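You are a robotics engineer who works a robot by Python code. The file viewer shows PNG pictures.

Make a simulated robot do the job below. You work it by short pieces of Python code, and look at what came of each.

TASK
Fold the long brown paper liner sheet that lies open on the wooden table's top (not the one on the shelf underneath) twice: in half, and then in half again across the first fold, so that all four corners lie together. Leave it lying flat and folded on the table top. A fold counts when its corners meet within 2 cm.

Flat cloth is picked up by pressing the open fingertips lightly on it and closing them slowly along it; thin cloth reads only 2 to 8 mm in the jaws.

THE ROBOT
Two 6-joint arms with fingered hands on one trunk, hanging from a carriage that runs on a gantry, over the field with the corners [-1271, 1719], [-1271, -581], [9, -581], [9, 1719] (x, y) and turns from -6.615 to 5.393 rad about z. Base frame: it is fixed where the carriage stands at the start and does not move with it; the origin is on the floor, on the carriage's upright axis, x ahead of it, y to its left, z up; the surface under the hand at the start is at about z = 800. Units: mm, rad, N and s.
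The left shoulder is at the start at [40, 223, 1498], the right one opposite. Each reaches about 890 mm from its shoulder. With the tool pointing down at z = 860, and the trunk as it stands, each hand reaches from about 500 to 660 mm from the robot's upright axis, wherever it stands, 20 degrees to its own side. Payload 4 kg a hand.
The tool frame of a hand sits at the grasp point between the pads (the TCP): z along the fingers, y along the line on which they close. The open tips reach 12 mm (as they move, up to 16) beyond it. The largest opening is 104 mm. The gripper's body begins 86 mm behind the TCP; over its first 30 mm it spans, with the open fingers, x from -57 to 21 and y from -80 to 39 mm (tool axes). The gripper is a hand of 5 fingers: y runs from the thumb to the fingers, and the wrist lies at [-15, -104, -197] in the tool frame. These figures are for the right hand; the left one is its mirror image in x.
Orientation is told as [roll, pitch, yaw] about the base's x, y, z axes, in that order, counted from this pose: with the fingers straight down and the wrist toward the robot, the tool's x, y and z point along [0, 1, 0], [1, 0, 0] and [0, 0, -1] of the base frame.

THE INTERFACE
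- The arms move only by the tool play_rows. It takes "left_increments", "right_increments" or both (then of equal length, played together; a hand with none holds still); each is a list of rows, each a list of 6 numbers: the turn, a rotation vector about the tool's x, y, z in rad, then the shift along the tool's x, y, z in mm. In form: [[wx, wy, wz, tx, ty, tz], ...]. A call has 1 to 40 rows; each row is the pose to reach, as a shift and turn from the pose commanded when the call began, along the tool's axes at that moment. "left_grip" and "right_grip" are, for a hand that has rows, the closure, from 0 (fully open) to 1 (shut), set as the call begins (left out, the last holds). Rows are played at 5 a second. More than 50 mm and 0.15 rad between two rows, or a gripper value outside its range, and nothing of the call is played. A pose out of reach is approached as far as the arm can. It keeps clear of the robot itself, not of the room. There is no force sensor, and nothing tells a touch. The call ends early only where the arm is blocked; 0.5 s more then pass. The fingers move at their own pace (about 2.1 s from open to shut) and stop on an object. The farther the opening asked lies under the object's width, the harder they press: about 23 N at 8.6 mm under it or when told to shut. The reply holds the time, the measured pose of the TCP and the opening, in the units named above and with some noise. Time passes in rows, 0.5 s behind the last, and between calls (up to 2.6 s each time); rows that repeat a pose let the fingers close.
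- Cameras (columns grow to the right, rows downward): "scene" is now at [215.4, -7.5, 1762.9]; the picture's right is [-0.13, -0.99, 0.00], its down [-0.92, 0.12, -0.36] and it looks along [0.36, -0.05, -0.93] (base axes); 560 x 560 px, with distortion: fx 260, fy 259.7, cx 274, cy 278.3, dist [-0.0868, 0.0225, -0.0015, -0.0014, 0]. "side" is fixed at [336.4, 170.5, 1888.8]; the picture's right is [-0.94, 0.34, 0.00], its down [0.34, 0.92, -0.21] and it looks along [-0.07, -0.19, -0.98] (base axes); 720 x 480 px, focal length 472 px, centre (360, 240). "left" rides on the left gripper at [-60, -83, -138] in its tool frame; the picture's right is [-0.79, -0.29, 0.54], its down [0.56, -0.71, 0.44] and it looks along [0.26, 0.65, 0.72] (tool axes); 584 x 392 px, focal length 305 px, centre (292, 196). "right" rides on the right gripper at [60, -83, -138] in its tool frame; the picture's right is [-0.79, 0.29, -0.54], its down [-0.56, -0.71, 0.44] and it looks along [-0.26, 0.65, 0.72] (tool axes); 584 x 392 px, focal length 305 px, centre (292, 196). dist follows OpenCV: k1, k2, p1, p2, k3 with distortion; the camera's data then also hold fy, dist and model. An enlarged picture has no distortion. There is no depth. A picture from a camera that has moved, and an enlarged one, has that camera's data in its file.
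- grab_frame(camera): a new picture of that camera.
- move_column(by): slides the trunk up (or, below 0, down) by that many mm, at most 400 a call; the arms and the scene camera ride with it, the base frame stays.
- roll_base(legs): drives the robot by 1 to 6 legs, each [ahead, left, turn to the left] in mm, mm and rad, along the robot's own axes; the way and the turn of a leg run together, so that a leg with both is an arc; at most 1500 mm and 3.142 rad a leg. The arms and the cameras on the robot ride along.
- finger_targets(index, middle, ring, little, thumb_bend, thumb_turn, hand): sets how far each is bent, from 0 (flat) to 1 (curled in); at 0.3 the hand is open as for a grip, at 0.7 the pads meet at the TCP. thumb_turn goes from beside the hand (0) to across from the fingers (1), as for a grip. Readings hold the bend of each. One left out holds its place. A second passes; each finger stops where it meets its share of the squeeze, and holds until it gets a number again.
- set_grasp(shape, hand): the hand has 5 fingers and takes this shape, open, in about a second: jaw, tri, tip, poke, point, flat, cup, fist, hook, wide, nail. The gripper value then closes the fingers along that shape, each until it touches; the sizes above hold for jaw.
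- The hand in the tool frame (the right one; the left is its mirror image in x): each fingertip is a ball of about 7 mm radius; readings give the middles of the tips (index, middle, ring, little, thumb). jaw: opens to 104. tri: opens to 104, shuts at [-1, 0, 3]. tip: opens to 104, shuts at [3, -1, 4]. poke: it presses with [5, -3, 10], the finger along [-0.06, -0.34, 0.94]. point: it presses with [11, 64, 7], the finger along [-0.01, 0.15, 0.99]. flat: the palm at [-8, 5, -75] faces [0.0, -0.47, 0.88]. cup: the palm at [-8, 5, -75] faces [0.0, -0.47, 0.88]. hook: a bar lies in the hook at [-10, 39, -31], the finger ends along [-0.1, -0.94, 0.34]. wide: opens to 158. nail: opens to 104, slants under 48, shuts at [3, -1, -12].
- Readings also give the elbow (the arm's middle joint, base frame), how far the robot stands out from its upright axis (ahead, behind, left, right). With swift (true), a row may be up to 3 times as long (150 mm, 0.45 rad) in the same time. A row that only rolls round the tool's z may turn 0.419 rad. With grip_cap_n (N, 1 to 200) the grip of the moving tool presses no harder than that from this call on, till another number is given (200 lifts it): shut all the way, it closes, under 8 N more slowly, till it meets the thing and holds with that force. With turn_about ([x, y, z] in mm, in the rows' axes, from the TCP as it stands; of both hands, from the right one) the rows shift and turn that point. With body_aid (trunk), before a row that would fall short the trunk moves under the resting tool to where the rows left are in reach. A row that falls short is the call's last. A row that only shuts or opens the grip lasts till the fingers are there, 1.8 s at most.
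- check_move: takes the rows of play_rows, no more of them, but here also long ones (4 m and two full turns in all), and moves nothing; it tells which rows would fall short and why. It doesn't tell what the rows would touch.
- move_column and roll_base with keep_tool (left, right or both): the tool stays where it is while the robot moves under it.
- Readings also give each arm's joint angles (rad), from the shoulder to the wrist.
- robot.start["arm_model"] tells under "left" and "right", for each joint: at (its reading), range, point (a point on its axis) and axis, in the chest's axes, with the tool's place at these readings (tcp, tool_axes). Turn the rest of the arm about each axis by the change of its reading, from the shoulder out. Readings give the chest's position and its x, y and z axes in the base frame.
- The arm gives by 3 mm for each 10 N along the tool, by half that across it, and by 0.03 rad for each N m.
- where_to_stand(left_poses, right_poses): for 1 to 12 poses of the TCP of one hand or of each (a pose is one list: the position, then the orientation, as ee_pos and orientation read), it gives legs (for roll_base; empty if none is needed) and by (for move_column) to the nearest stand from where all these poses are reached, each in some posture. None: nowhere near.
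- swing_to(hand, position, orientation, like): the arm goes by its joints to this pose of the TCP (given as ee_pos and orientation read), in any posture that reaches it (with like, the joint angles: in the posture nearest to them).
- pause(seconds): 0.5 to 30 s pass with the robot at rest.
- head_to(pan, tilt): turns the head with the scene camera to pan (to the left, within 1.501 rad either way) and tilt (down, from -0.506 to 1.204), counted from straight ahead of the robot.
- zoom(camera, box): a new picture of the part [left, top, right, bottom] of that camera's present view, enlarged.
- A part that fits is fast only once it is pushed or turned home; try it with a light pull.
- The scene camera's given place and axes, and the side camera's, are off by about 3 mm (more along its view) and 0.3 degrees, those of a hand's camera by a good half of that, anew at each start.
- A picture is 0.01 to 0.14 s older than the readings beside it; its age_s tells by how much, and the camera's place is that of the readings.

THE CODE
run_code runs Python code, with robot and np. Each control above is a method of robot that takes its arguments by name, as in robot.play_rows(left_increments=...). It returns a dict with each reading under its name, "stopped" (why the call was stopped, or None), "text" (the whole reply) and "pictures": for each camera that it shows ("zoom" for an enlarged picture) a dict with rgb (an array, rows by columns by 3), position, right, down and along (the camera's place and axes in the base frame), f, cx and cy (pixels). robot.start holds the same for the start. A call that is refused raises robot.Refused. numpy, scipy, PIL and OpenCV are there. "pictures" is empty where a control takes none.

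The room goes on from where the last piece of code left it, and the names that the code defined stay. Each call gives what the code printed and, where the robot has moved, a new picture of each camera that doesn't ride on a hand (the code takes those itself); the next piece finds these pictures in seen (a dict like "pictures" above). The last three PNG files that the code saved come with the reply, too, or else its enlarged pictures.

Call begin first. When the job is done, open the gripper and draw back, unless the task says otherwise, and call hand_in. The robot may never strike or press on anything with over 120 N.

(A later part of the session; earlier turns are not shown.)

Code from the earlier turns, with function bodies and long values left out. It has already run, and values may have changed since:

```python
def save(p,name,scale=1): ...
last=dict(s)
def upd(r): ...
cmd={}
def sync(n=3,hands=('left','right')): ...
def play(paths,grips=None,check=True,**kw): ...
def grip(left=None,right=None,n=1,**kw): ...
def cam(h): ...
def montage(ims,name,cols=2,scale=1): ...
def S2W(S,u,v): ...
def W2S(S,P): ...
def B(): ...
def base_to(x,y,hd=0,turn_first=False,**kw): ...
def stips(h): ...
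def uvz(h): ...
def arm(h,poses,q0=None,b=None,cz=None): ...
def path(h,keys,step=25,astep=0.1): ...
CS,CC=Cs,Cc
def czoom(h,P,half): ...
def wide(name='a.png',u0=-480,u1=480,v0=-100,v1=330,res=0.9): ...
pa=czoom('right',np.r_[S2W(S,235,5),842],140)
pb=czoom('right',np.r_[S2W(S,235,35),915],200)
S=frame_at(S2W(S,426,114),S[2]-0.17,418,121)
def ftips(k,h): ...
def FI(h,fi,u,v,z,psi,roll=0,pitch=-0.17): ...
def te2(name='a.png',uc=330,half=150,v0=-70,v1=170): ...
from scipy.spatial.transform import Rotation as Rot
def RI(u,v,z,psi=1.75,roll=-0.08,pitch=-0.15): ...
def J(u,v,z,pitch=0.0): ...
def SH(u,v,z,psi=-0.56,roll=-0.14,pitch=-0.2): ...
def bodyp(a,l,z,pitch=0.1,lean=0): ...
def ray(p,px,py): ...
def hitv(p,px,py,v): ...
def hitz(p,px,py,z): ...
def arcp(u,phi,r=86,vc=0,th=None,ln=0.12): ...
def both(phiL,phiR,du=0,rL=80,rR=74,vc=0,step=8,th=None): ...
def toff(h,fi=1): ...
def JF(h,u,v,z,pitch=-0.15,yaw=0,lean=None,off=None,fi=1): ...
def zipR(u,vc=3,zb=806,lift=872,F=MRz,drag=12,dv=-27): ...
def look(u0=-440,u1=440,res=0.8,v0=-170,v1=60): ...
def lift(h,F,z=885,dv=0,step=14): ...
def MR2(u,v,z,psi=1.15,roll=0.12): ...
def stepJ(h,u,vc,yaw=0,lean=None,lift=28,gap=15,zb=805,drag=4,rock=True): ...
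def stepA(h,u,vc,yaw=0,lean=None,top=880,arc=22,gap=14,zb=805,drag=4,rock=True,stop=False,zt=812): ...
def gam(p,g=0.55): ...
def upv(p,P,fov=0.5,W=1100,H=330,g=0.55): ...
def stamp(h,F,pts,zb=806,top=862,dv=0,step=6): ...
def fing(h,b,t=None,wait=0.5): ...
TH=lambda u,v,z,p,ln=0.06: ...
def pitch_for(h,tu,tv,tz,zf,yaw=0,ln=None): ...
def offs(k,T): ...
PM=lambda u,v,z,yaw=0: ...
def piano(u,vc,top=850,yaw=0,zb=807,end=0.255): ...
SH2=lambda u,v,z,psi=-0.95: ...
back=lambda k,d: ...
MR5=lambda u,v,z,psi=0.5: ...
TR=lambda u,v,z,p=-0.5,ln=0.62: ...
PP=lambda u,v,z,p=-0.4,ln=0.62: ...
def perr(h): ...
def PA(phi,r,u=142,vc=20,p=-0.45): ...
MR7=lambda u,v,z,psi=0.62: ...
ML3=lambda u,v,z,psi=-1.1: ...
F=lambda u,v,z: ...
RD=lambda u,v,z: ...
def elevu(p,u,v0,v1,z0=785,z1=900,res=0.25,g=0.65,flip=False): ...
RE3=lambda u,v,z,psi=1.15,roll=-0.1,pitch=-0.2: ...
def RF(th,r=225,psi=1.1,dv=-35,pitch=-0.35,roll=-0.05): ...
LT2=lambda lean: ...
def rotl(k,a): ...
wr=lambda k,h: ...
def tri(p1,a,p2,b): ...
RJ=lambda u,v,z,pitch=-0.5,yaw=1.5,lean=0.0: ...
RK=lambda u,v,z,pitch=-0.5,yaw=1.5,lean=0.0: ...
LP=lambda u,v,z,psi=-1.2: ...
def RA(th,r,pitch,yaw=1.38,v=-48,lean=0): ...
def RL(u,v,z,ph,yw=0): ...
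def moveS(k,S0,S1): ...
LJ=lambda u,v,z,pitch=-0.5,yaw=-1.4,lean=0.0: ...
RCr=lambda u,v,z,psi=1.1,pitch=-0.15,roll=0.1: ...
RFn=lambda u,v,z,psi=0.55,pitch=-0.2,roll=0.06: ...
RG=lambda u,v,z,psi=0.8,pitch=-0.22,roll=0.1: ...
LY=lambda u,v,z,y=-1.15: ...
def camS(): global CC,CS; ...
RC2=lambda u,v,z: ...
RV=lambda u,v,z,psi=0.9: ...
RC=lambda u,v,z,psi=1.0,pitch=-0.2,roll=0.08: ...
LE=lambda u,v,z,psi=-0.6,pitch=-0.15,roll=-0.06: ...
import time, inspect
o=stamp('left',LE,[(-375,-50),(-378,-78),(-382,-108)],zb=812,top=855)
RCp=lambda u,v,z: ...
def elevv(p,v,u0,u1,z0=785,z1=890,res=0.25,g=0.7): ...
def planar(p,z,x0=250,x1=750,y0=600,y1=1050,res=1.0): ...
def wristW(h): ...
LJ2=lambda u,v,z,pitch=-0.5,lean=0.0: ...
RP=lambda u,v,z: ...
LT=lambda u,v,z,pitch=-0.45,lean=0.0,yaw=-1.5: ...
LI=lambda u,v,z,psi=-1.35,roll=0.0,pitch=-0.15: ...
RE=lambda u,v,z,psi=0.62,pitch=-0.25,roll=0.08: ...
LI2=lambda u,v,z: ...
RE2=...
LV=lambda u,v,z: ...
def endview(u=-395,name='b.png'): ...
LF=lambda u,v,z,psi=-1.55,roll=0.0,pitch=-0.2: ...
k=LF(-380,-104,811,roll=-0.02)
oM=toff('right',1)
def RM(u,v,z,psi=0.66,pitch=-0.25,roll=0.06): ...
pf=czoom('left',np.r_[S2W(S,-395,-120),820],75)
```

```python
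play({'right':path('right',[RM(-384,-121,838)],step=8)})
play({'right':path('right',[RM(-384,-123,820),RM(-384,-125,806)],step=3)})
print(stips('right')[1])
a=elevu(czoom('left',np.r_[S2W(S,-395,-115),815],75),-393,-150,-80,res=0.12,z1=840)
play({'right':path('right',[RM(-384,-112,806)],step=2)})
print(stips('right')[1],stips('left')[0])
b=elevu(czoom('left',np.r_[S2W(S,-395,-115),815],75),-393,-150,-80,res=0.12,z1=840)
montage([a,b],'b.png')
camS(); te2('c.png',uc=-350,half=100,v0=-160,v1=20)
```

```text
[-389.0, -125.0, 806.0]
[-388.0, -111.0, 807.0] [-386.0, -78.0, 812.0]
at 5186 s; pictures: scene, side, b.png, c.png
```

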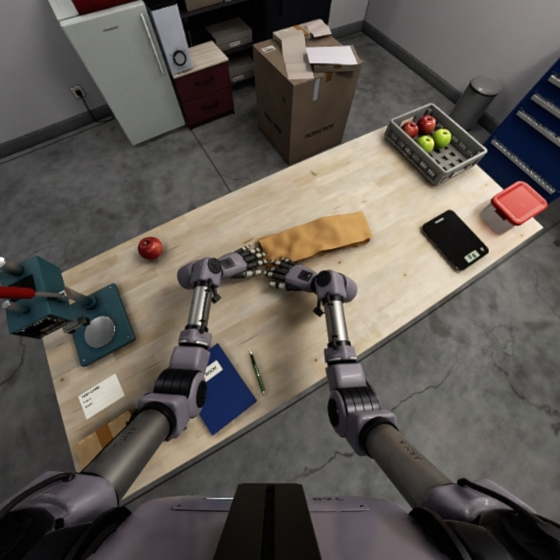

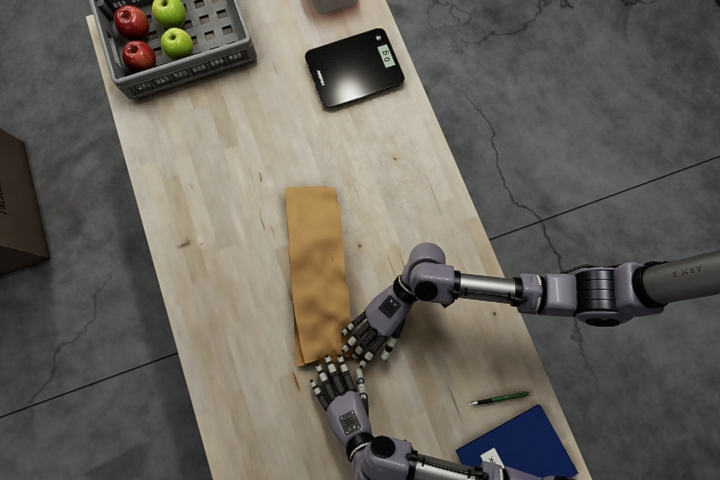

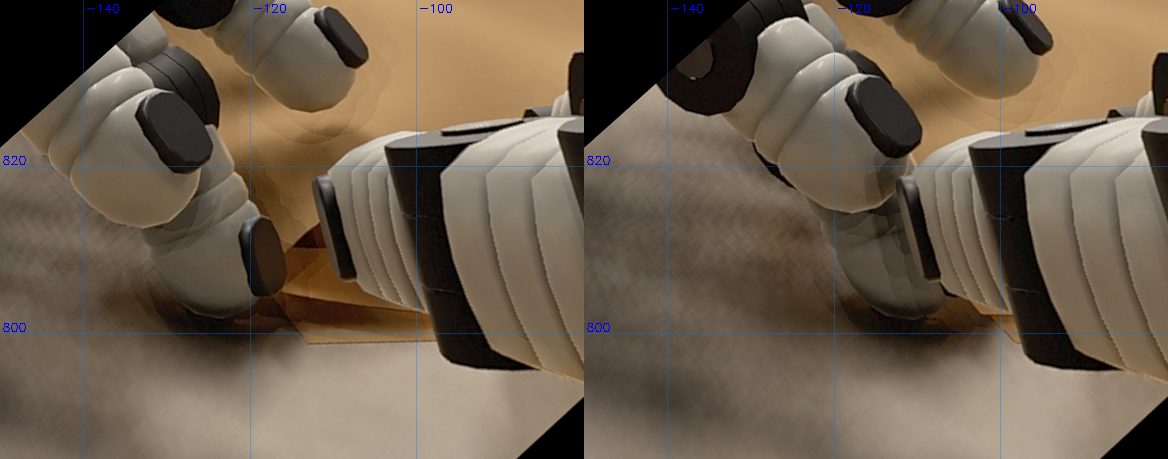

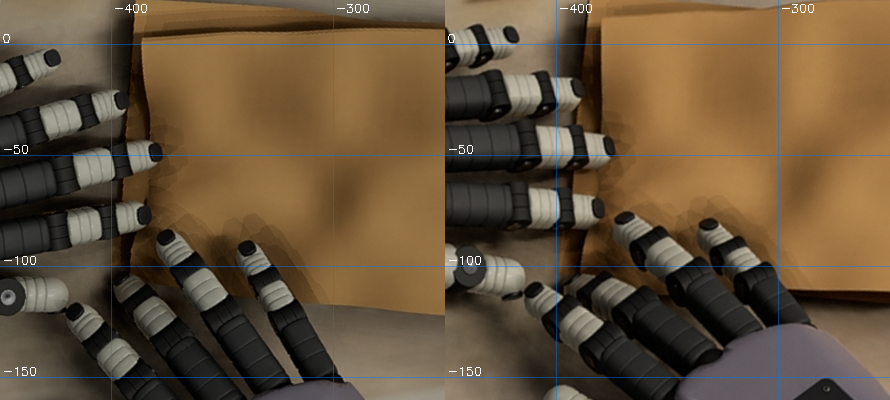

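```python
play({'right':path('right',[RM(-384,-114,815),RM(-384,-122,845),RM(-340,-180,885)],step=10)})
play({'left':path('left',[LI2(-385,-78,830),LI2(-385,-78,860)],step=8)})
play({'left':path('left',[LI2(-420,-60,870),LV(-420,-40,850)],step=15)})
def endview(u=-395,vc=-105,name='b.png'):
    pf=czoom('left',np.r_[S2W(S,u,vc),815],70)
    save(elevu(pf,u,vc-45,vc+45,res=0.1,z1=845),name); return pf
pf1=endview(-390,-90)
camS(); wide('a.png',-450,60,-200,60,res=0.55)
```

```text
at 5193 s; pictures: scene, side, b.png, a.png
```

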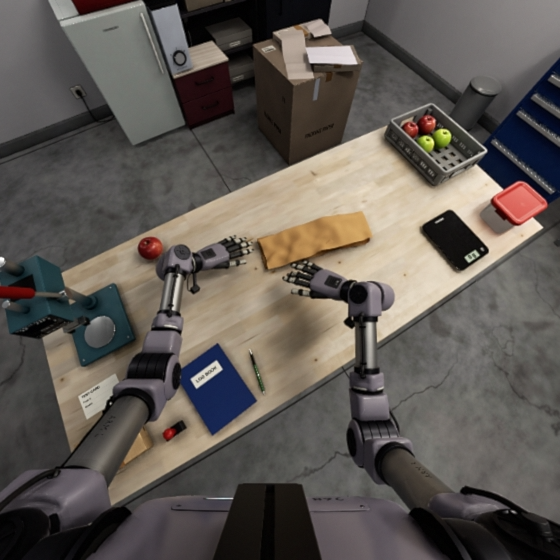

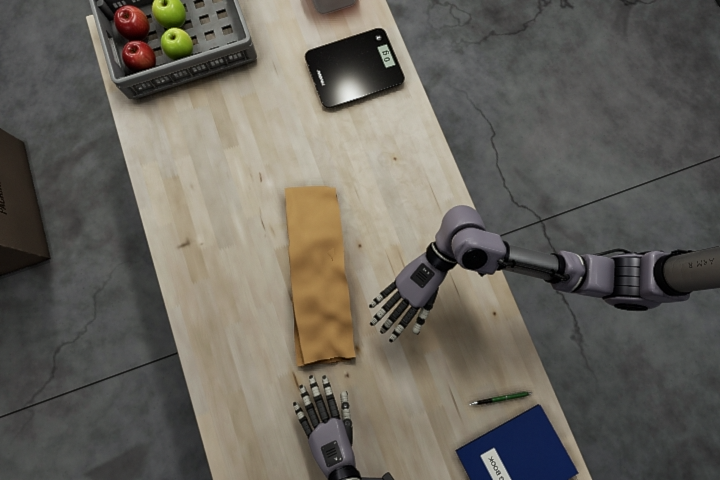

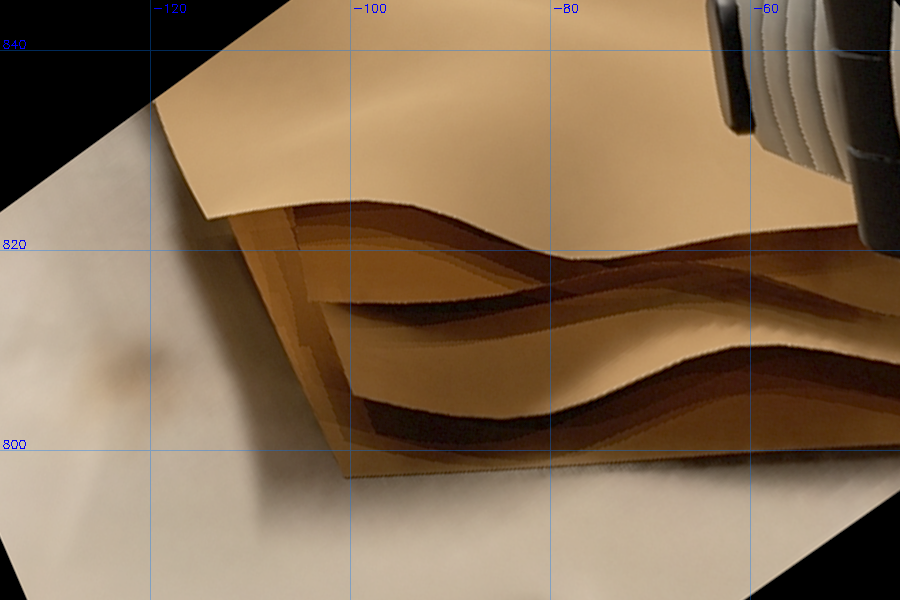

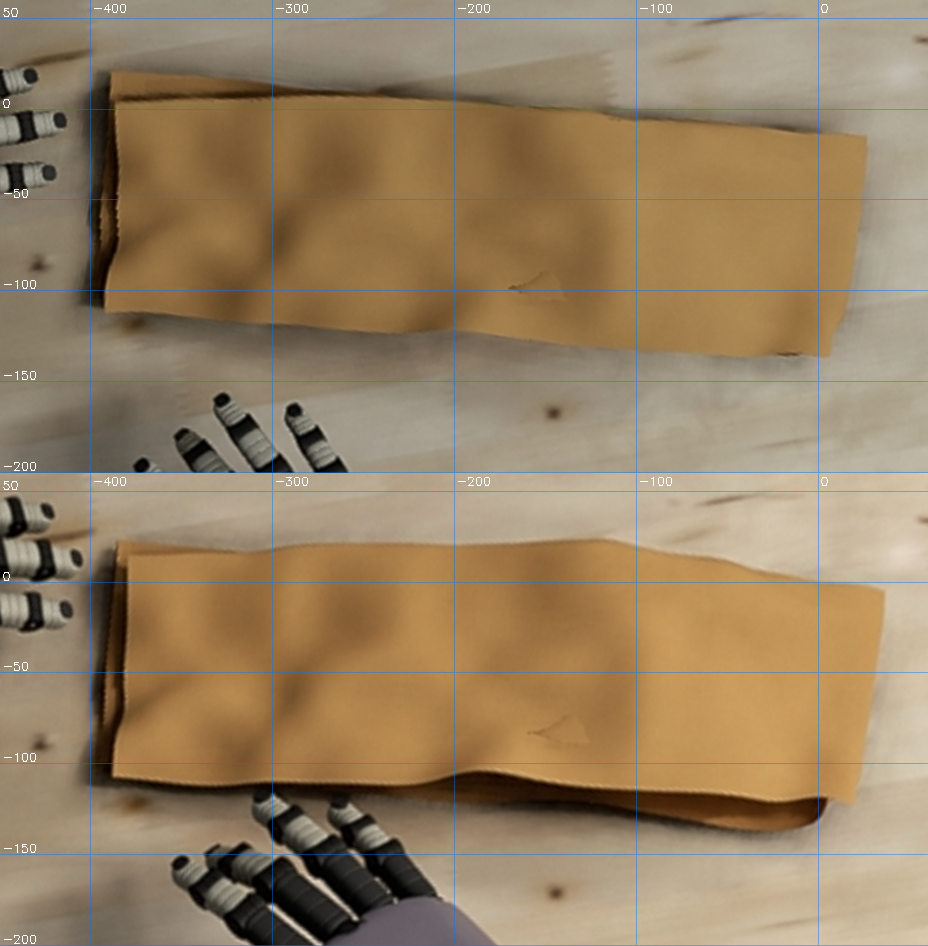

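```python
LI3=lambda u,v,z: LI(u,v,z,psi=-1.5,roll=0.02)
print(np.round(ftips(LI3(-374,-70,808),'left')))
play({'left':path('left',[LI3(-410,-60,872),LI3(-374,-70,865),LI3(-374,-70,835)],step=20)})
play({'left':path('left',[LI3(-374,-70,806)],step=5)})
play({'right':path('right',[RM(-372,-135,870),RM(-378,-118,845)],step=20)})
print(stips('left'),stips('right'), np.round(np.array(last['left_ee_pos'])-cmd['left'][0],1))
pf=czoom('left',np.r_[S2W(S,-390,-110),820],75)
save(elevu(pf,-390,-150,-70,res=0.12,z1=850),'b.png')
camS(); te2('c.png',uc=-360,half=70,v0=-150,v1=30)
```

```text
[[-374.  -70.  808.]
 [-365.  -45.  806.]
 [-376.  -21.  810.]
 [-403.    1.  818.]
 [-415.  -98.  824.]]
[[-375.0, -70.0, 808.0], [-367.0, -45.0, 806.0], [-377.0, -20.0, 809.0], [-402.0, 2.0, 818.0], [-415.0, -99.0, 825.0]] [[-402.0, -131.0, 864.0], [-382.0, -118.0, 844.0], [-363.0, -100.0, 862.0], [-329.0, -105.0, 867.0], [-394.0, -180.0, 878.0]] [ 0.9 -0.2  1.7]
at 5199 s; pictures: scene, side, b.png, c.png
```

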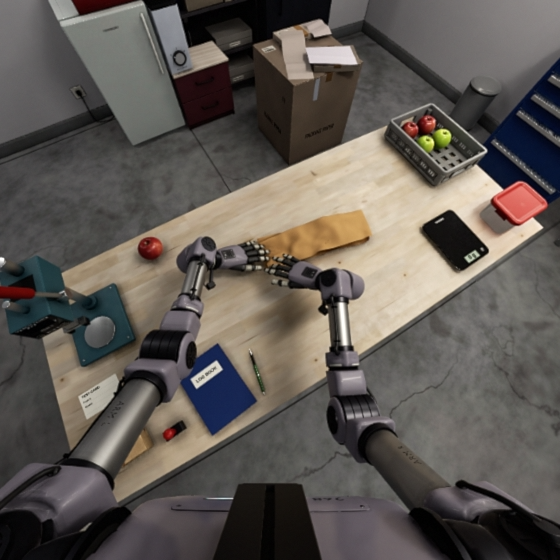

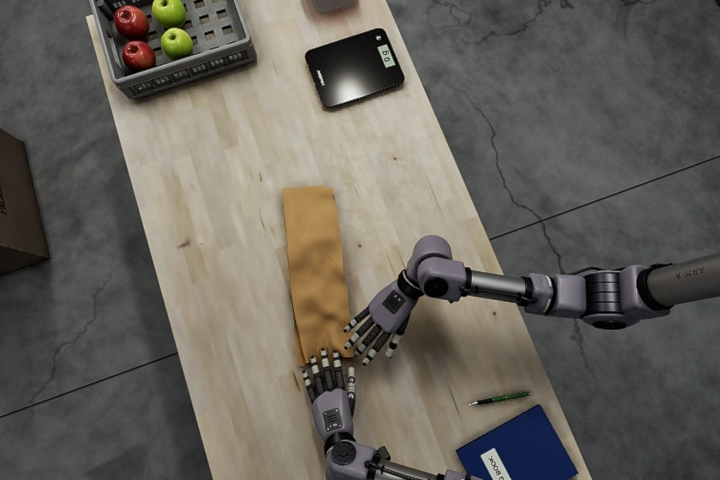

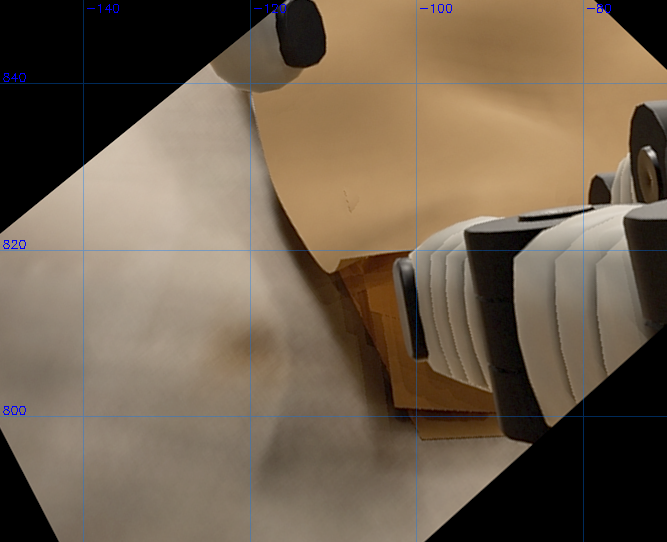

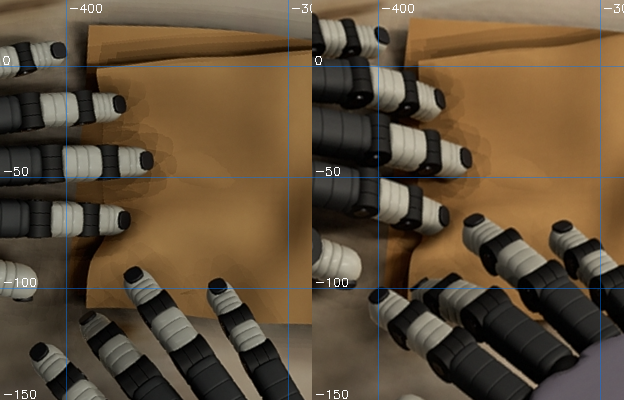

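```python
play({'left':path('left',[LI3(-374,-70,803)],step=2)})
upd(robot.finger_targets(hand='right',middle=0.17)); upd(robot.pause(seconds=0.5))
oM=toff('right',1)
RM2=lambda u,v,z: RM(u,v,z,psi=0.56)
Lt=np.array(stips('left'))
k=RM2(-377,-96,806); Rt=np.array([np.r_[W2S(S,k[0]+k[1]@toff('right',i)),(k[0]+k[1]@toff('right',i))[2]] for i in range(5)])
print(np.round(Rt)); D=np.linalg.norm(Rt[:,None]-Lt[None],axis=2); print(np.round(D.min(),1), np.round(arm('right',[k]),2))
if D.min()>19:
    play({'right':path('right',[RM2(-377,-111,838)],step=8)})
    play({'right':path('right',[RM2(-377,-111,820),RM2(-377,-113,805)],step=3)})
    print(stips('right')[1])
    a=elevu(czoom('left',np.r_[S2W(S,-390,-105),815],75),-390,-140,-70,res=0.12,z1=845)
    play({'right':path('right',[RM2(-377,-101,805)],step=2)})
    print(stips('right')[1],stips('left')[0])
    b=elevu(czoom('left',np.r_[S2W(S,-390,-105),815],75),-390,-140,-70,res=0.12,z1=845)
    montage([a,b],'b.png')
    camS(); te2('c.png',uc=-350,half=80,v0=-150,v1=30)
```

```text
[[-402. -101.  833.]
 [-377.  -96.  806.]
 [-360.  -73.  831.]
 [-327.  -82.  835.]
 [-399. -151.  847.]]
15.8 [[ 0.    0.36  0.2   0.25 -0.2   0.    1.25  0.61 -1.02 -1.1 ]]
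at 5201 s; pictures: scene, side
```

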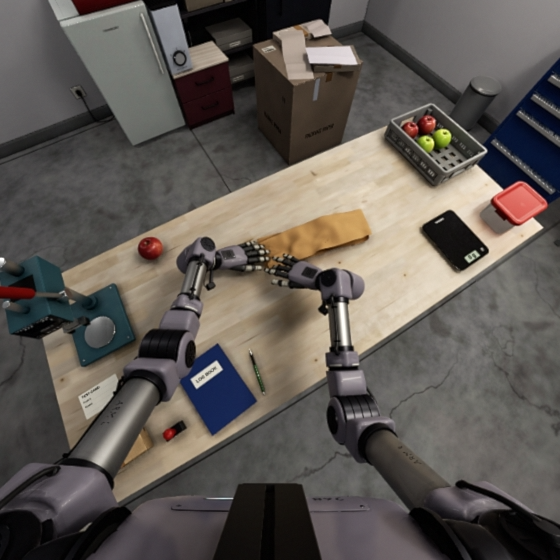

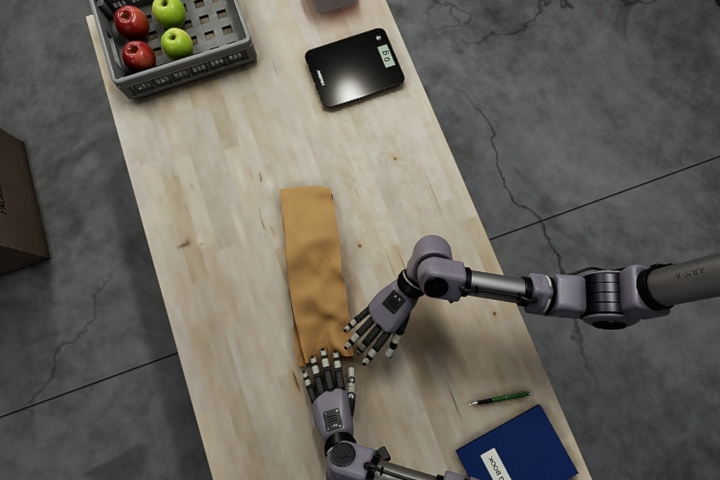

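```python
def tipsR(k): return np.array([np.r_[W2S(S,k[0]+k[1]@toff('right',i)),(k[0]+k[1]@toff('right',i))[2]] for i in range(5)])
best=None
for psi in (0.58,0.64,0.7):
    for roll in (-0.3,-0.15,0.15,0.3):
        for pitch in (-0.25,-0.15):
            k=RM(-376,-96,806,psi=psi,roll=roll,pitch=pitch); Rt=tipsR(k); D=np.linalg.norm(Rt[:,None]-Lt[None],axis=2).min(); q=arm('right',[k])[0]
            if q[4]>-0.18 and q[0]<0.01 and Rt[2,2]>825: print(psi,roll,pitch,round(D,1),np.round(Rt[[0,2]]).tolist(),round(q[4],2))
```

```text
0.58 0.15 -0.25 19.3 [[-399.0, -100.0, 835.0], [-358.0, -72.0, 828.0]] -0.17
0.64 0.15 -0.25 19.8 [[-398.0, -101.0, 835.0], [-359.0, -71.0, 828.0]] -0.15
0.64 0.15 -0.15 17.6 [[-400.0, -99.0, 834.0], [-361.0, -69.0, 827.0]] -0.18
0.7 0.15 -0.25 20.4 [[-398.0, -103.0, 835.0], [-361.0, -70.0, 828.0]] -0.13
0.7 0.15 -0.15 18.0 [[-400.0, -101.0, 834.0], [-362.0, -68.0, 827.0]] -0.16
at 5201 s; pictures: none, as the robot has not moved
```

```python
RM2=lambda u,v,z: RM(u,v,z,psi=0.7,roll=0.15,pitch=-0.25)
play({'right':path('right',[RM2(-377,-110,838)],step=8)})
play({'right':path('right',[RM2(-377,-110,820),RM2(-377,-112,805)],step=3)})
print(stips('right')[1])
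a=elevu(czoom('left',np.r_[S2W(S,-390,-105),815],75),-390,-140,-70,res=0.12,z1=845)
play({'right':path('right',[RM2(-376,-101,805)],step=2)})
print(stips('right')[1],stips('left')[0])
b=elevu(czoom('left',np.r_[S2W(S,-390,-105),815],75),-390,-140,-70,res=0.12,z1=845)
montage([a,b],'b.png')
camS(); te2('c.png',uc=-350,half=80,v0=-150,v1=30)
```

```text
[-381.0, -110.0, 805.0]
[-380.0, -102.0, 805.0] [-375.0, -68.0, 809.0]
at 5207 s; pictures: scene, side, b.png, c.png
```

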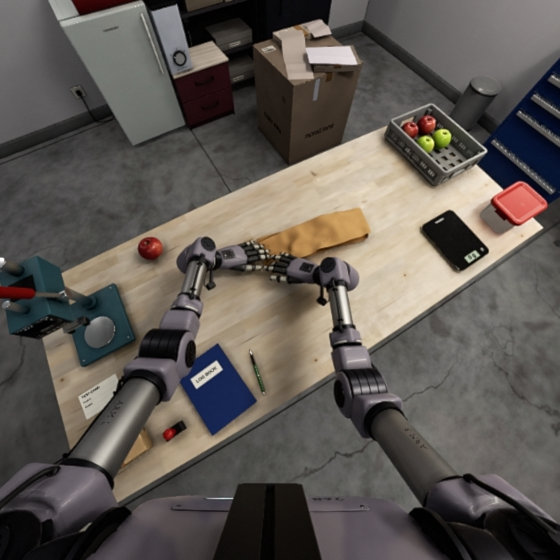

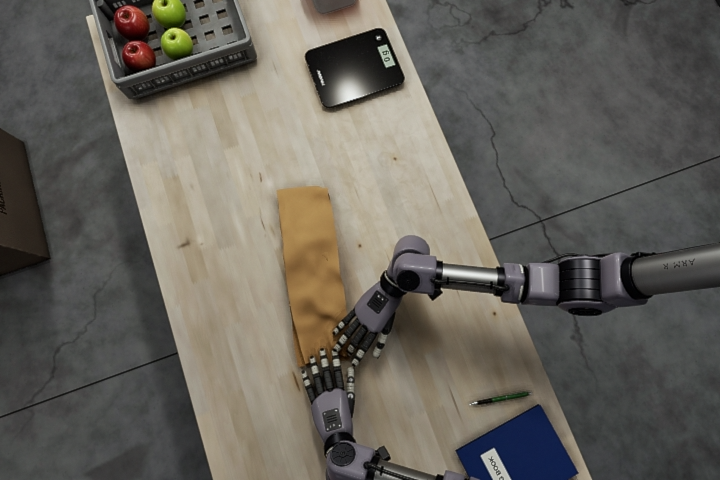

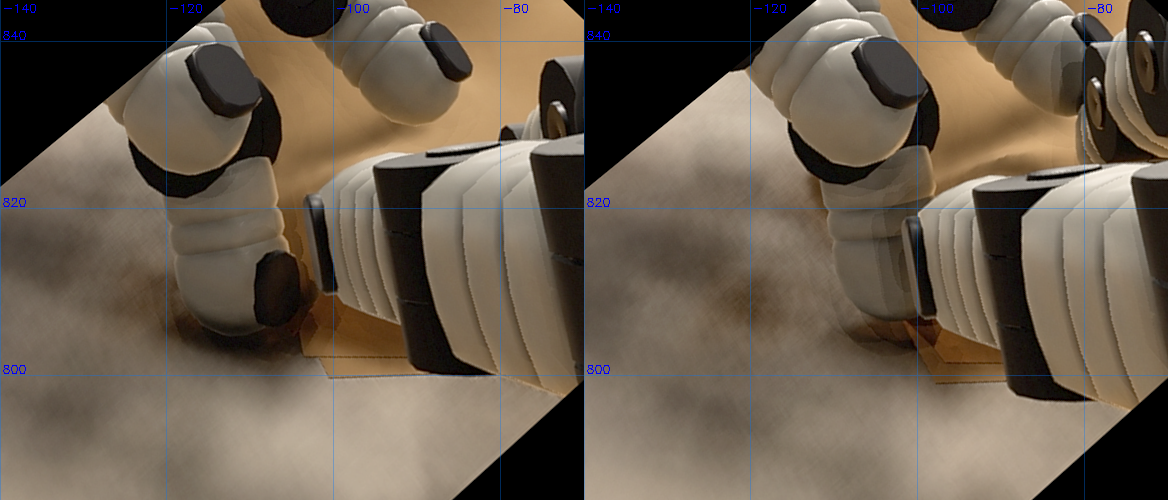

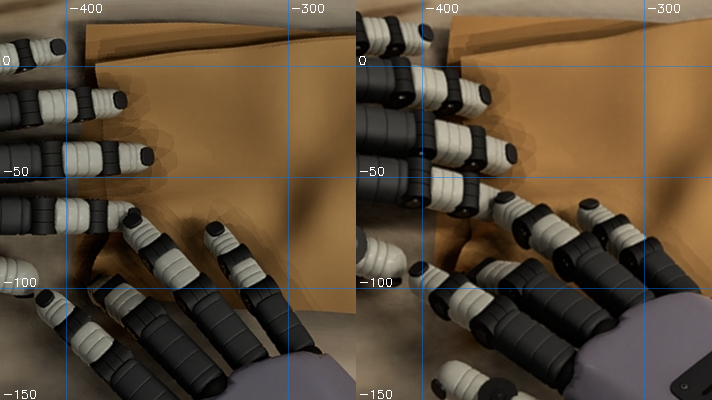

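```python
play({'right':path('right',[RM2(-375,-98,805)],step=1.5)})
print(stips('right')[1],stips('left')[0])
play({'right':path('right',[RM2(-375,-108,811),RM2(-375,-122,825),RM2(-370,-140,850),RM2(-330,-185,885)],step=8)})
play({'left':path('left',[LI3(-374,-70,825),LI3(-374,-70,860)],step=8)})
play({'left':path('left',[LI2(-420,-60,870),LV(-420,-40,850)],step=15)})
pf1=endview(-390,-90)
camS(); te2('a.png',uc=-350,half=80,v0=-150,v1=30)
```

```text
[-379.0, -100.0, 808.0] [-371.0, -68.0, 818.0]
at 5217 s; pictures: scene, side, b.png, a.png
```

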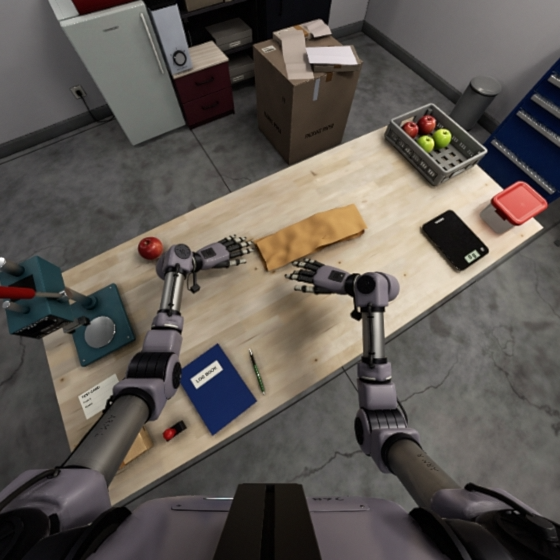

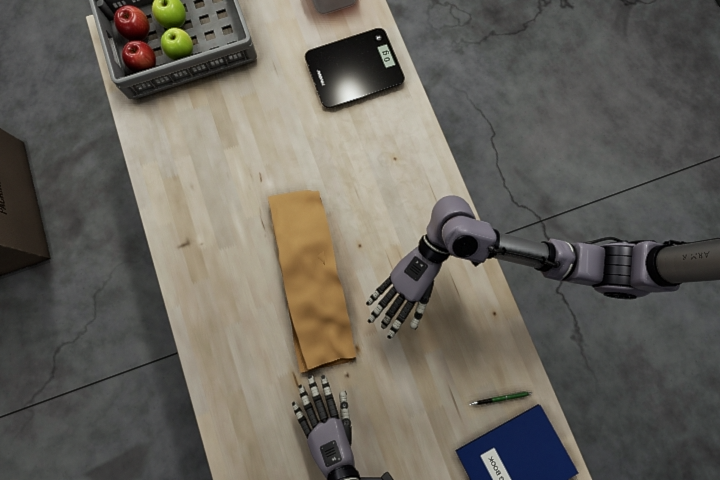

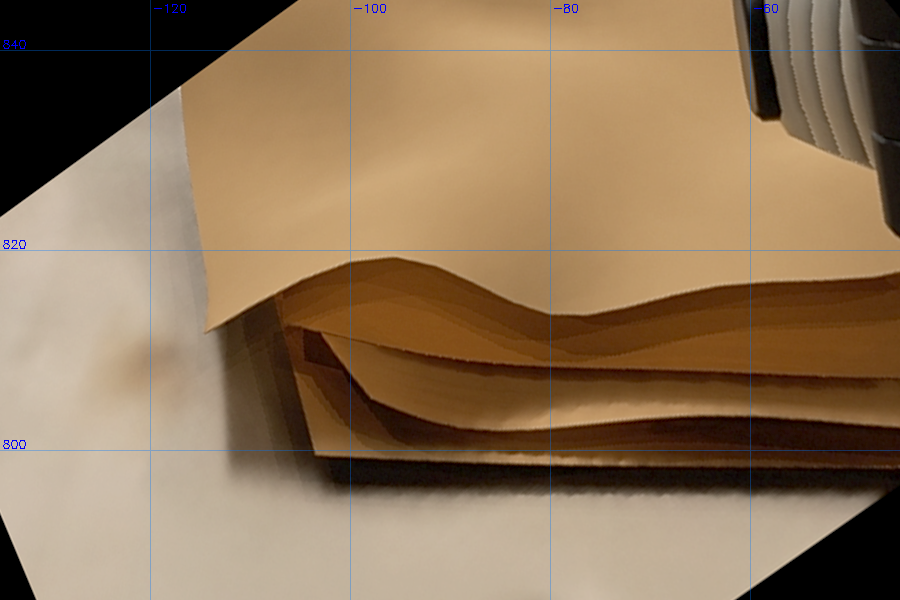

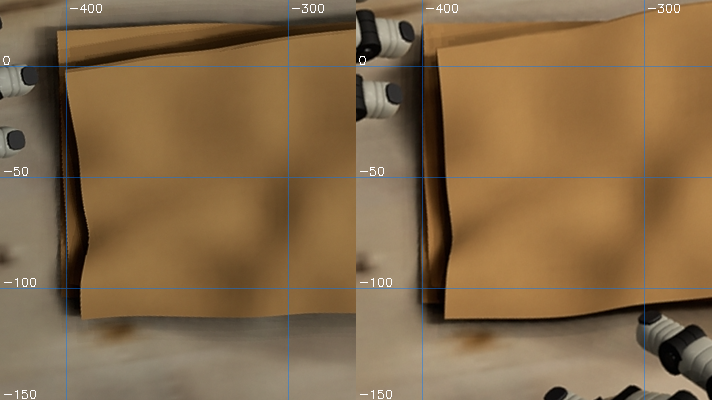

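```python
upd(robot.set_grasp(shape='flat',hand='right')); sync(); grip(right=0.4,n=4,grip_cap_n=200)
play({'right':path('right',[RC(-150,-190,900,0.45,pitch=-0.25)],step=30)})
camS(); print(CS,CC)
wide('a.png',-450,60,-160,100,res=0.55)
p=cam('right'); print(W2S(S,p['position']),p['position'][2]); save(gam(p['rgb'],0.7),'b.png',1.5)
pl=cam('left'); save(gam(pl['rgb'],0.7),'c.png',1.5)
```

```text
[-358.31  -128.194 1888.8  ] [-495.384 -447.141 1630.   ]
(np.float64(-114.40028269650266), np.float64(-408.84327720895726)) 971.1
at 5226 s; pictures: scene, side, a.png, b.png, c.png
```

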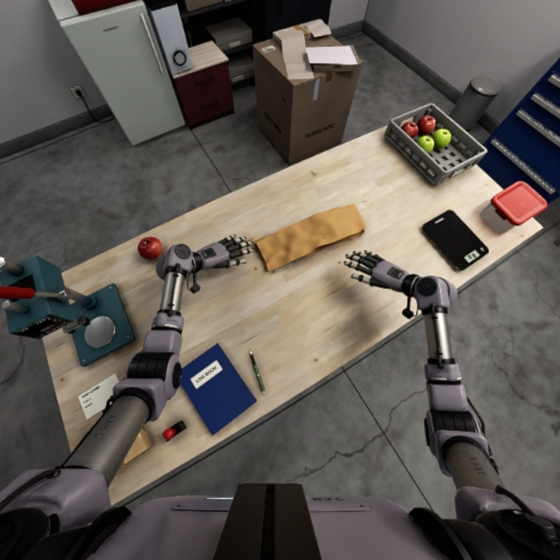

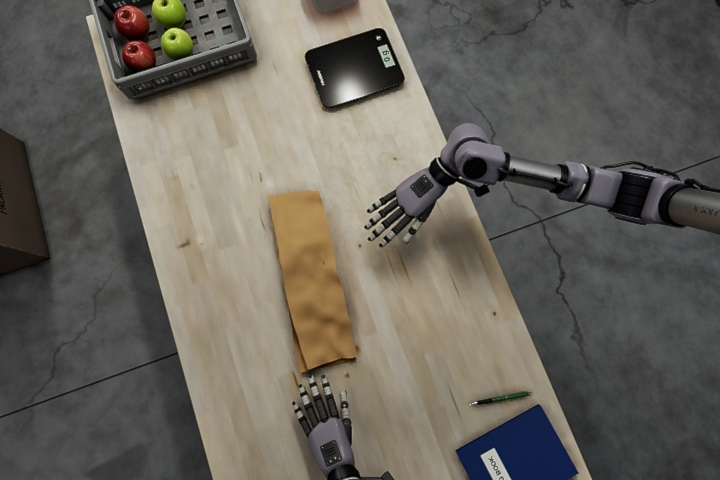

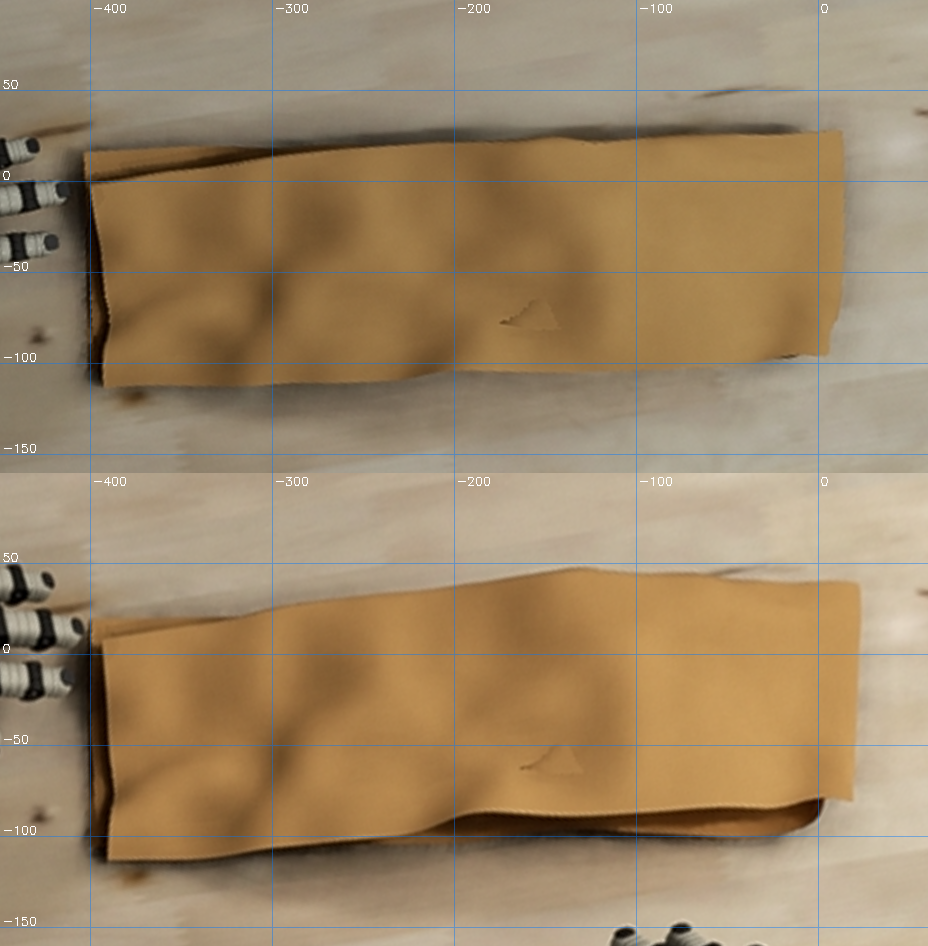

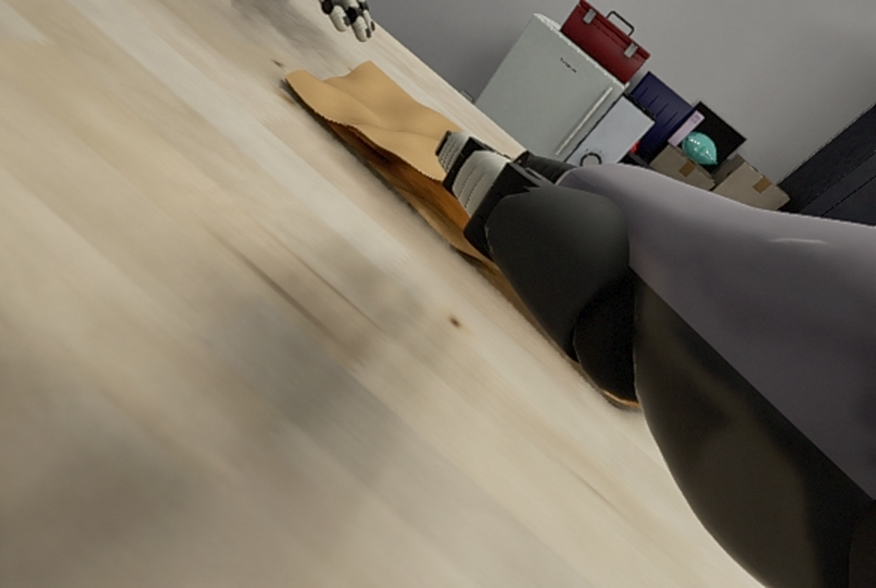

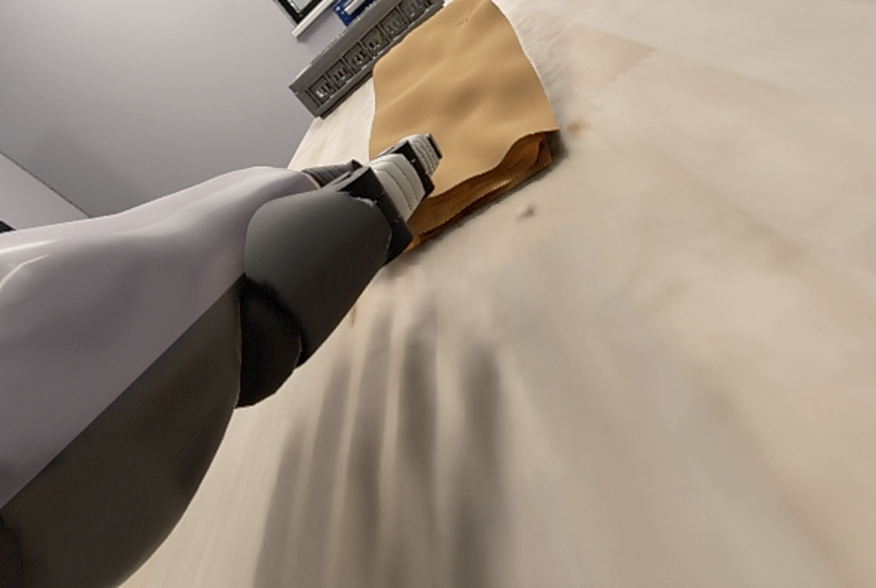

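```python
ks=[RC(-10,-190,885,0.55,pitch=-0.28)]
print(np.round(arm('right',ks),2),wr(ks[0],'right'))
play({'right':path('right',ks,step=30)})
p=cam('right'); print(W2S(S,p['position']),p['position'][2])
pa=czoom('right',np.r_[S2W(S,-170,-100),820],130); pb=czoom('right',np.r_[S2W(S,-60,-100),820],130)
save(gam(p['rgb'],0.6),'a.png',1.5)
save(elevv(p,-102,-400,30,res=0.36,g=0.55),'b.png')
montage([gam(pa['rgb'],0.55),gam(pb['rgb'],0.55)],'c.png'); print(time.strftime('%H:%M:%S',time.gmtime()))
```

```text
[[ 0.05  0.09  0.31  0.8   0.52  0.    0.34  1.35 -1.31 -1.7 ]] [ 133. -397.  996.]
Traceback (most recent call last):
  File "code760", line 3, in <module>
    play({'right':path('right',ks,step=30)})
    ~~~~^^^^^^^^^^^^^^^^^^^^^^^^^^^^^^^^^^^^
  File "code9", line 12, in play
    if bad: raise RuntimeError('would fall short: %s'%bad)
            ^^^^^^^^^^^^^^^^^^^^^^^^^^^^^^^^^^^^^^^^^^^^^^
RuntimeError: would fall short: [('right hand would fall short', 'row 5 (row 5: the arm is stretched; short by 7.0 mm and 0.0 rad; the last pose is in reach with the trunk moved by -150.0 mm; with body_aid the robot looks for a place from which the rows are in reach)')]
at 5226 s; pictures: scene, side
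```

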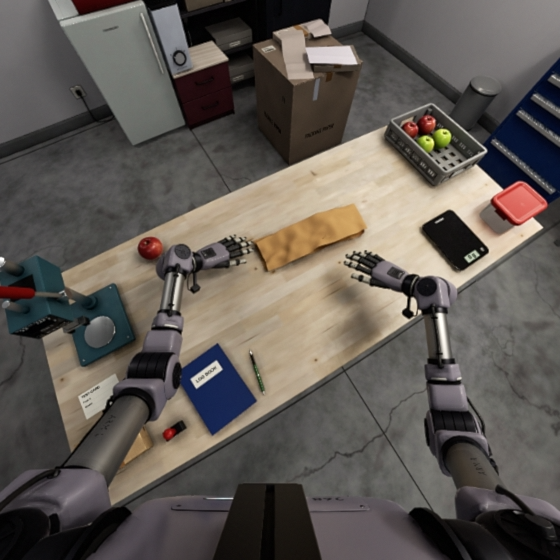

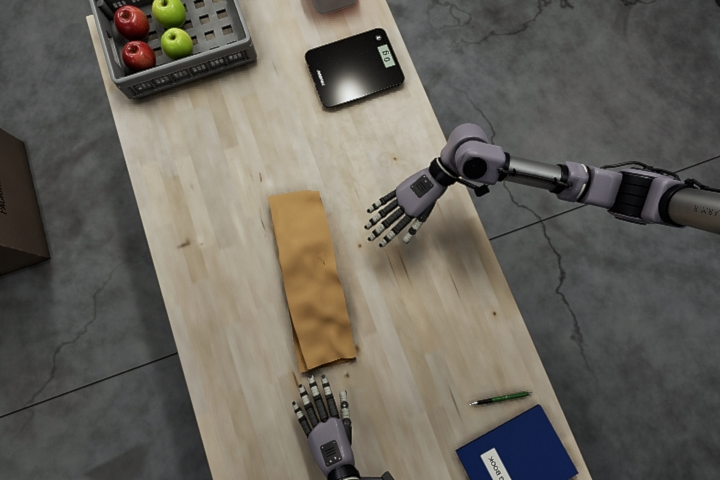

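```python
play({'left':path('left',[LV(-430,-50,900),LI(-400,-80,960,psi=-1.1,pitch=-0.2)],step=30)})
play({'right':path('right',[RC(-190,-170,960,0.55)],step=30)})
bx,by,bh=B(); tgt=np.array([-160,140.])
for h in ('left','right'):
    w=wristW(h); r=w[:2]-[bx,by]; r2=Rot.from_euler('z',-0.2-bh).apply([*r,0])[:2]
    print(h,w,'slid',np.round(r+tgt),'turned',np.round(r2+tgt))
base_to(-160,140,-0.2); print(B(),last['stopped'],uvz('left'),uvz('right'))
ks=[RC(-10,-190,885,0.55,pitch=-0.28)]
play({'right':path('right',ks,step=30)})
p=cam('right'); print(W2S(S,p['position']),p['position'][2])
pa=czoom('right',np.r_[S2W(S,-170,-100),820],130); pb=czoom('right',np.r_[S2W(S,-60,-100),820],130)
save(gam(p['rgb'],0.6),'a.png',1.5)
save(elevv(p,-102,-400,30,res=0.36,g=0.55),'b.png')
montage([gam(pa['rgb'],0.55),gam(pb['rgb'],0.55)],'c.png')
```

```text
left [ 350.  433. 1089.] slid [332. 109.] turned [316. 269.]
right [  49.  -93. 1091.] slid [  31. -417.] turned [ 200. -326.]
[-157.6, 146.1, -0.205] None [-341.6  -74.4  916.2] [  28.2 -110.7  918. ]
(np.float64(47.368257917982795), np.float64(-409.27832601032696)) 951.6
at 5236 s; pictures: scene, side, a.png, b.png, c.png
```

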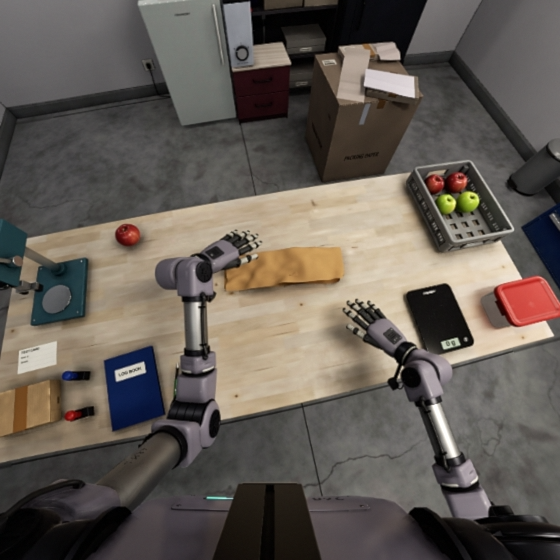

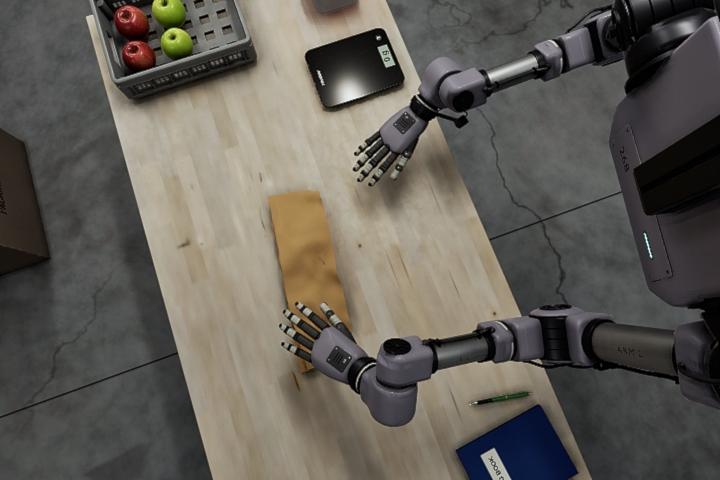

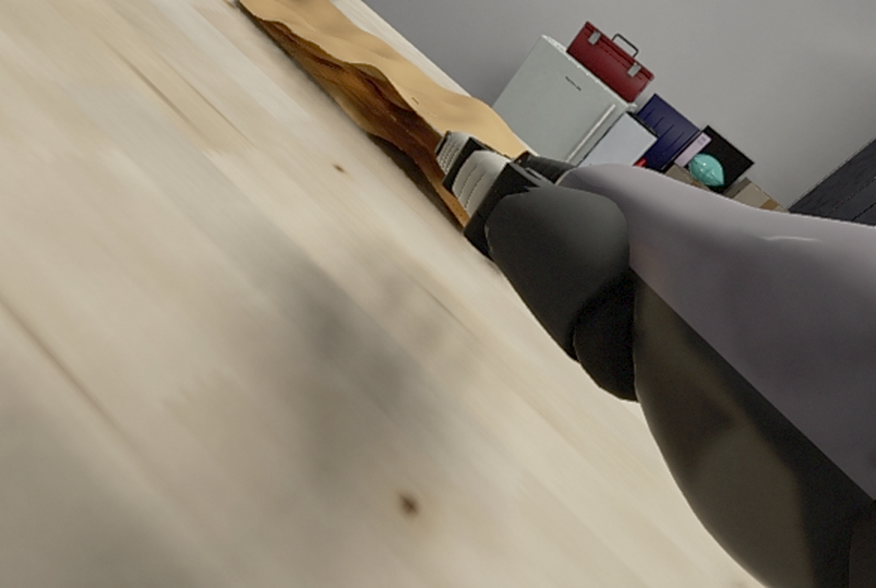

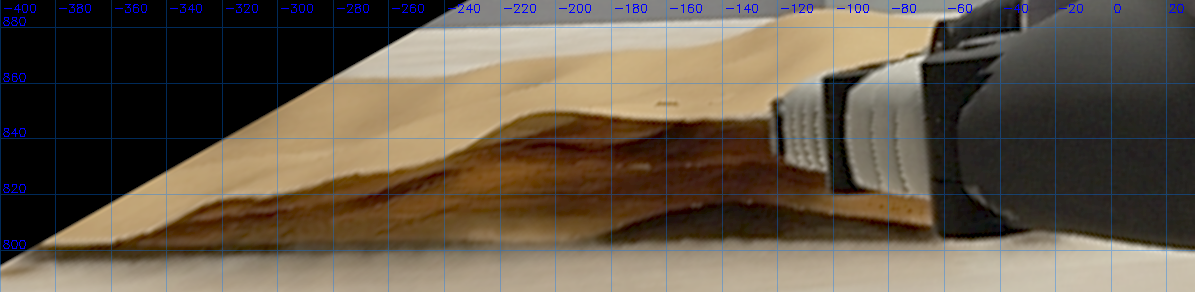

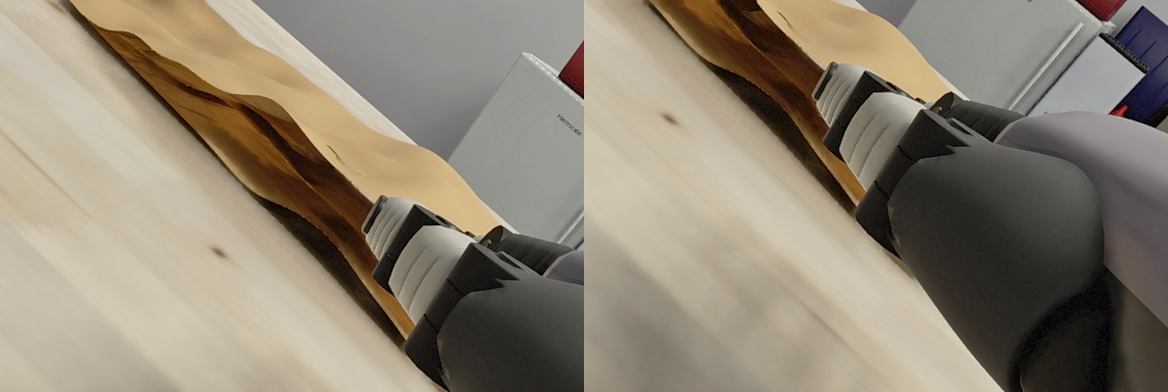

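```python
play({'left':path('left',[LI(-430,-60,930,psi=-1.2,pitch=-0.25),LV(-425,-45,850)],step=30)})
RX=lambda u,v,z: RC(u,v,z,1.35,pitch=-0.2,roll=0.03)
ks=[RX(-142,-62,880),RX(-142,-62,805),RX(-142,-10,805)]
print(np.round(arm('right',ks),2)); print(np.round(ftips(ks[1],'right')))
play({'right':path('right',[RC(-100,-120,900,0.9),ks[0]],step=30)})
o=stamp('right',RX,[(-142,-62),(-142,-10)],zb=805,top=875)
print(o)
camS(); wide('b.png',-450,60,-160,100,res=0.7)
lift('right',RX,z=900)
play({'right':path('right',[RC(-100,-120,900,0.9),RC(-10,-190,885,0.55,pitch=-0.28)],step=30)})
wide('a.png',-450,60,-160,100,res=0.55)
pf1=endview(-392,-92,'c.png'); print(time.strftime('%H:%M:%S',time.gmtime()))
```

```text
[[ 0.    0.32  0.47  0.42  0.13  0.    1.21  0.96 -1.54 -1.41]
 [ 0.    0.16  0.51  0.55  0.11  0.    0.77  0.97 -1.35 -1.67]
 [ 0.08  0.05  0.14  0.89  0.1   0.    0.17  0.98 -1.21 -1.89]]
[[-136.  -88.  808.]
 [-142.  -62.  805.]
 [-127.  -41.  807.]
 [ -97.  -22.  813.]
 [-100. -122.  823.]]
Traceback (most recent call last):
  File "code762", line 6, in <module>
    o=stamp('right',RX,[(-142,-62),(-142,-10)],zb=805,top=875)
  File "code580", line 11, in stamp
    play({h:path(h,[F(u,v+dv*0.4,828)],step=12)+interp(F(u,v+dv*0.4,828),F(u,v,zb),5)})
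    ~~~~^^^^^^^^^^^^^^^^^^^^^^^^^^^^^^^^^^^^^^^^^^^^^^^^^^^^^^^^^^^^^^^^^^^^^^^^^^^^^^^
  File "code9", line 12, in play
    if bad: raise RuntimeError('would fall short: %s'%bad)
            ^^^^^^^^^^^^^^^^^^^^^^^^^^^^^^^^^^^^^^^^^^^^^^
RuntimeError: would fall short: [('right hand would fall short', 'row 4, 5, 6, 7, 8, 9 (row 4: the arm is stretched; short by 13.0 mm and 0.0 rad; the last pose is in reach with the trunk moved by -150.0 mm; with body_aid the robot looks for a place from which the rows are in reach)')]
at 5246 s; pictures: scene, side
```

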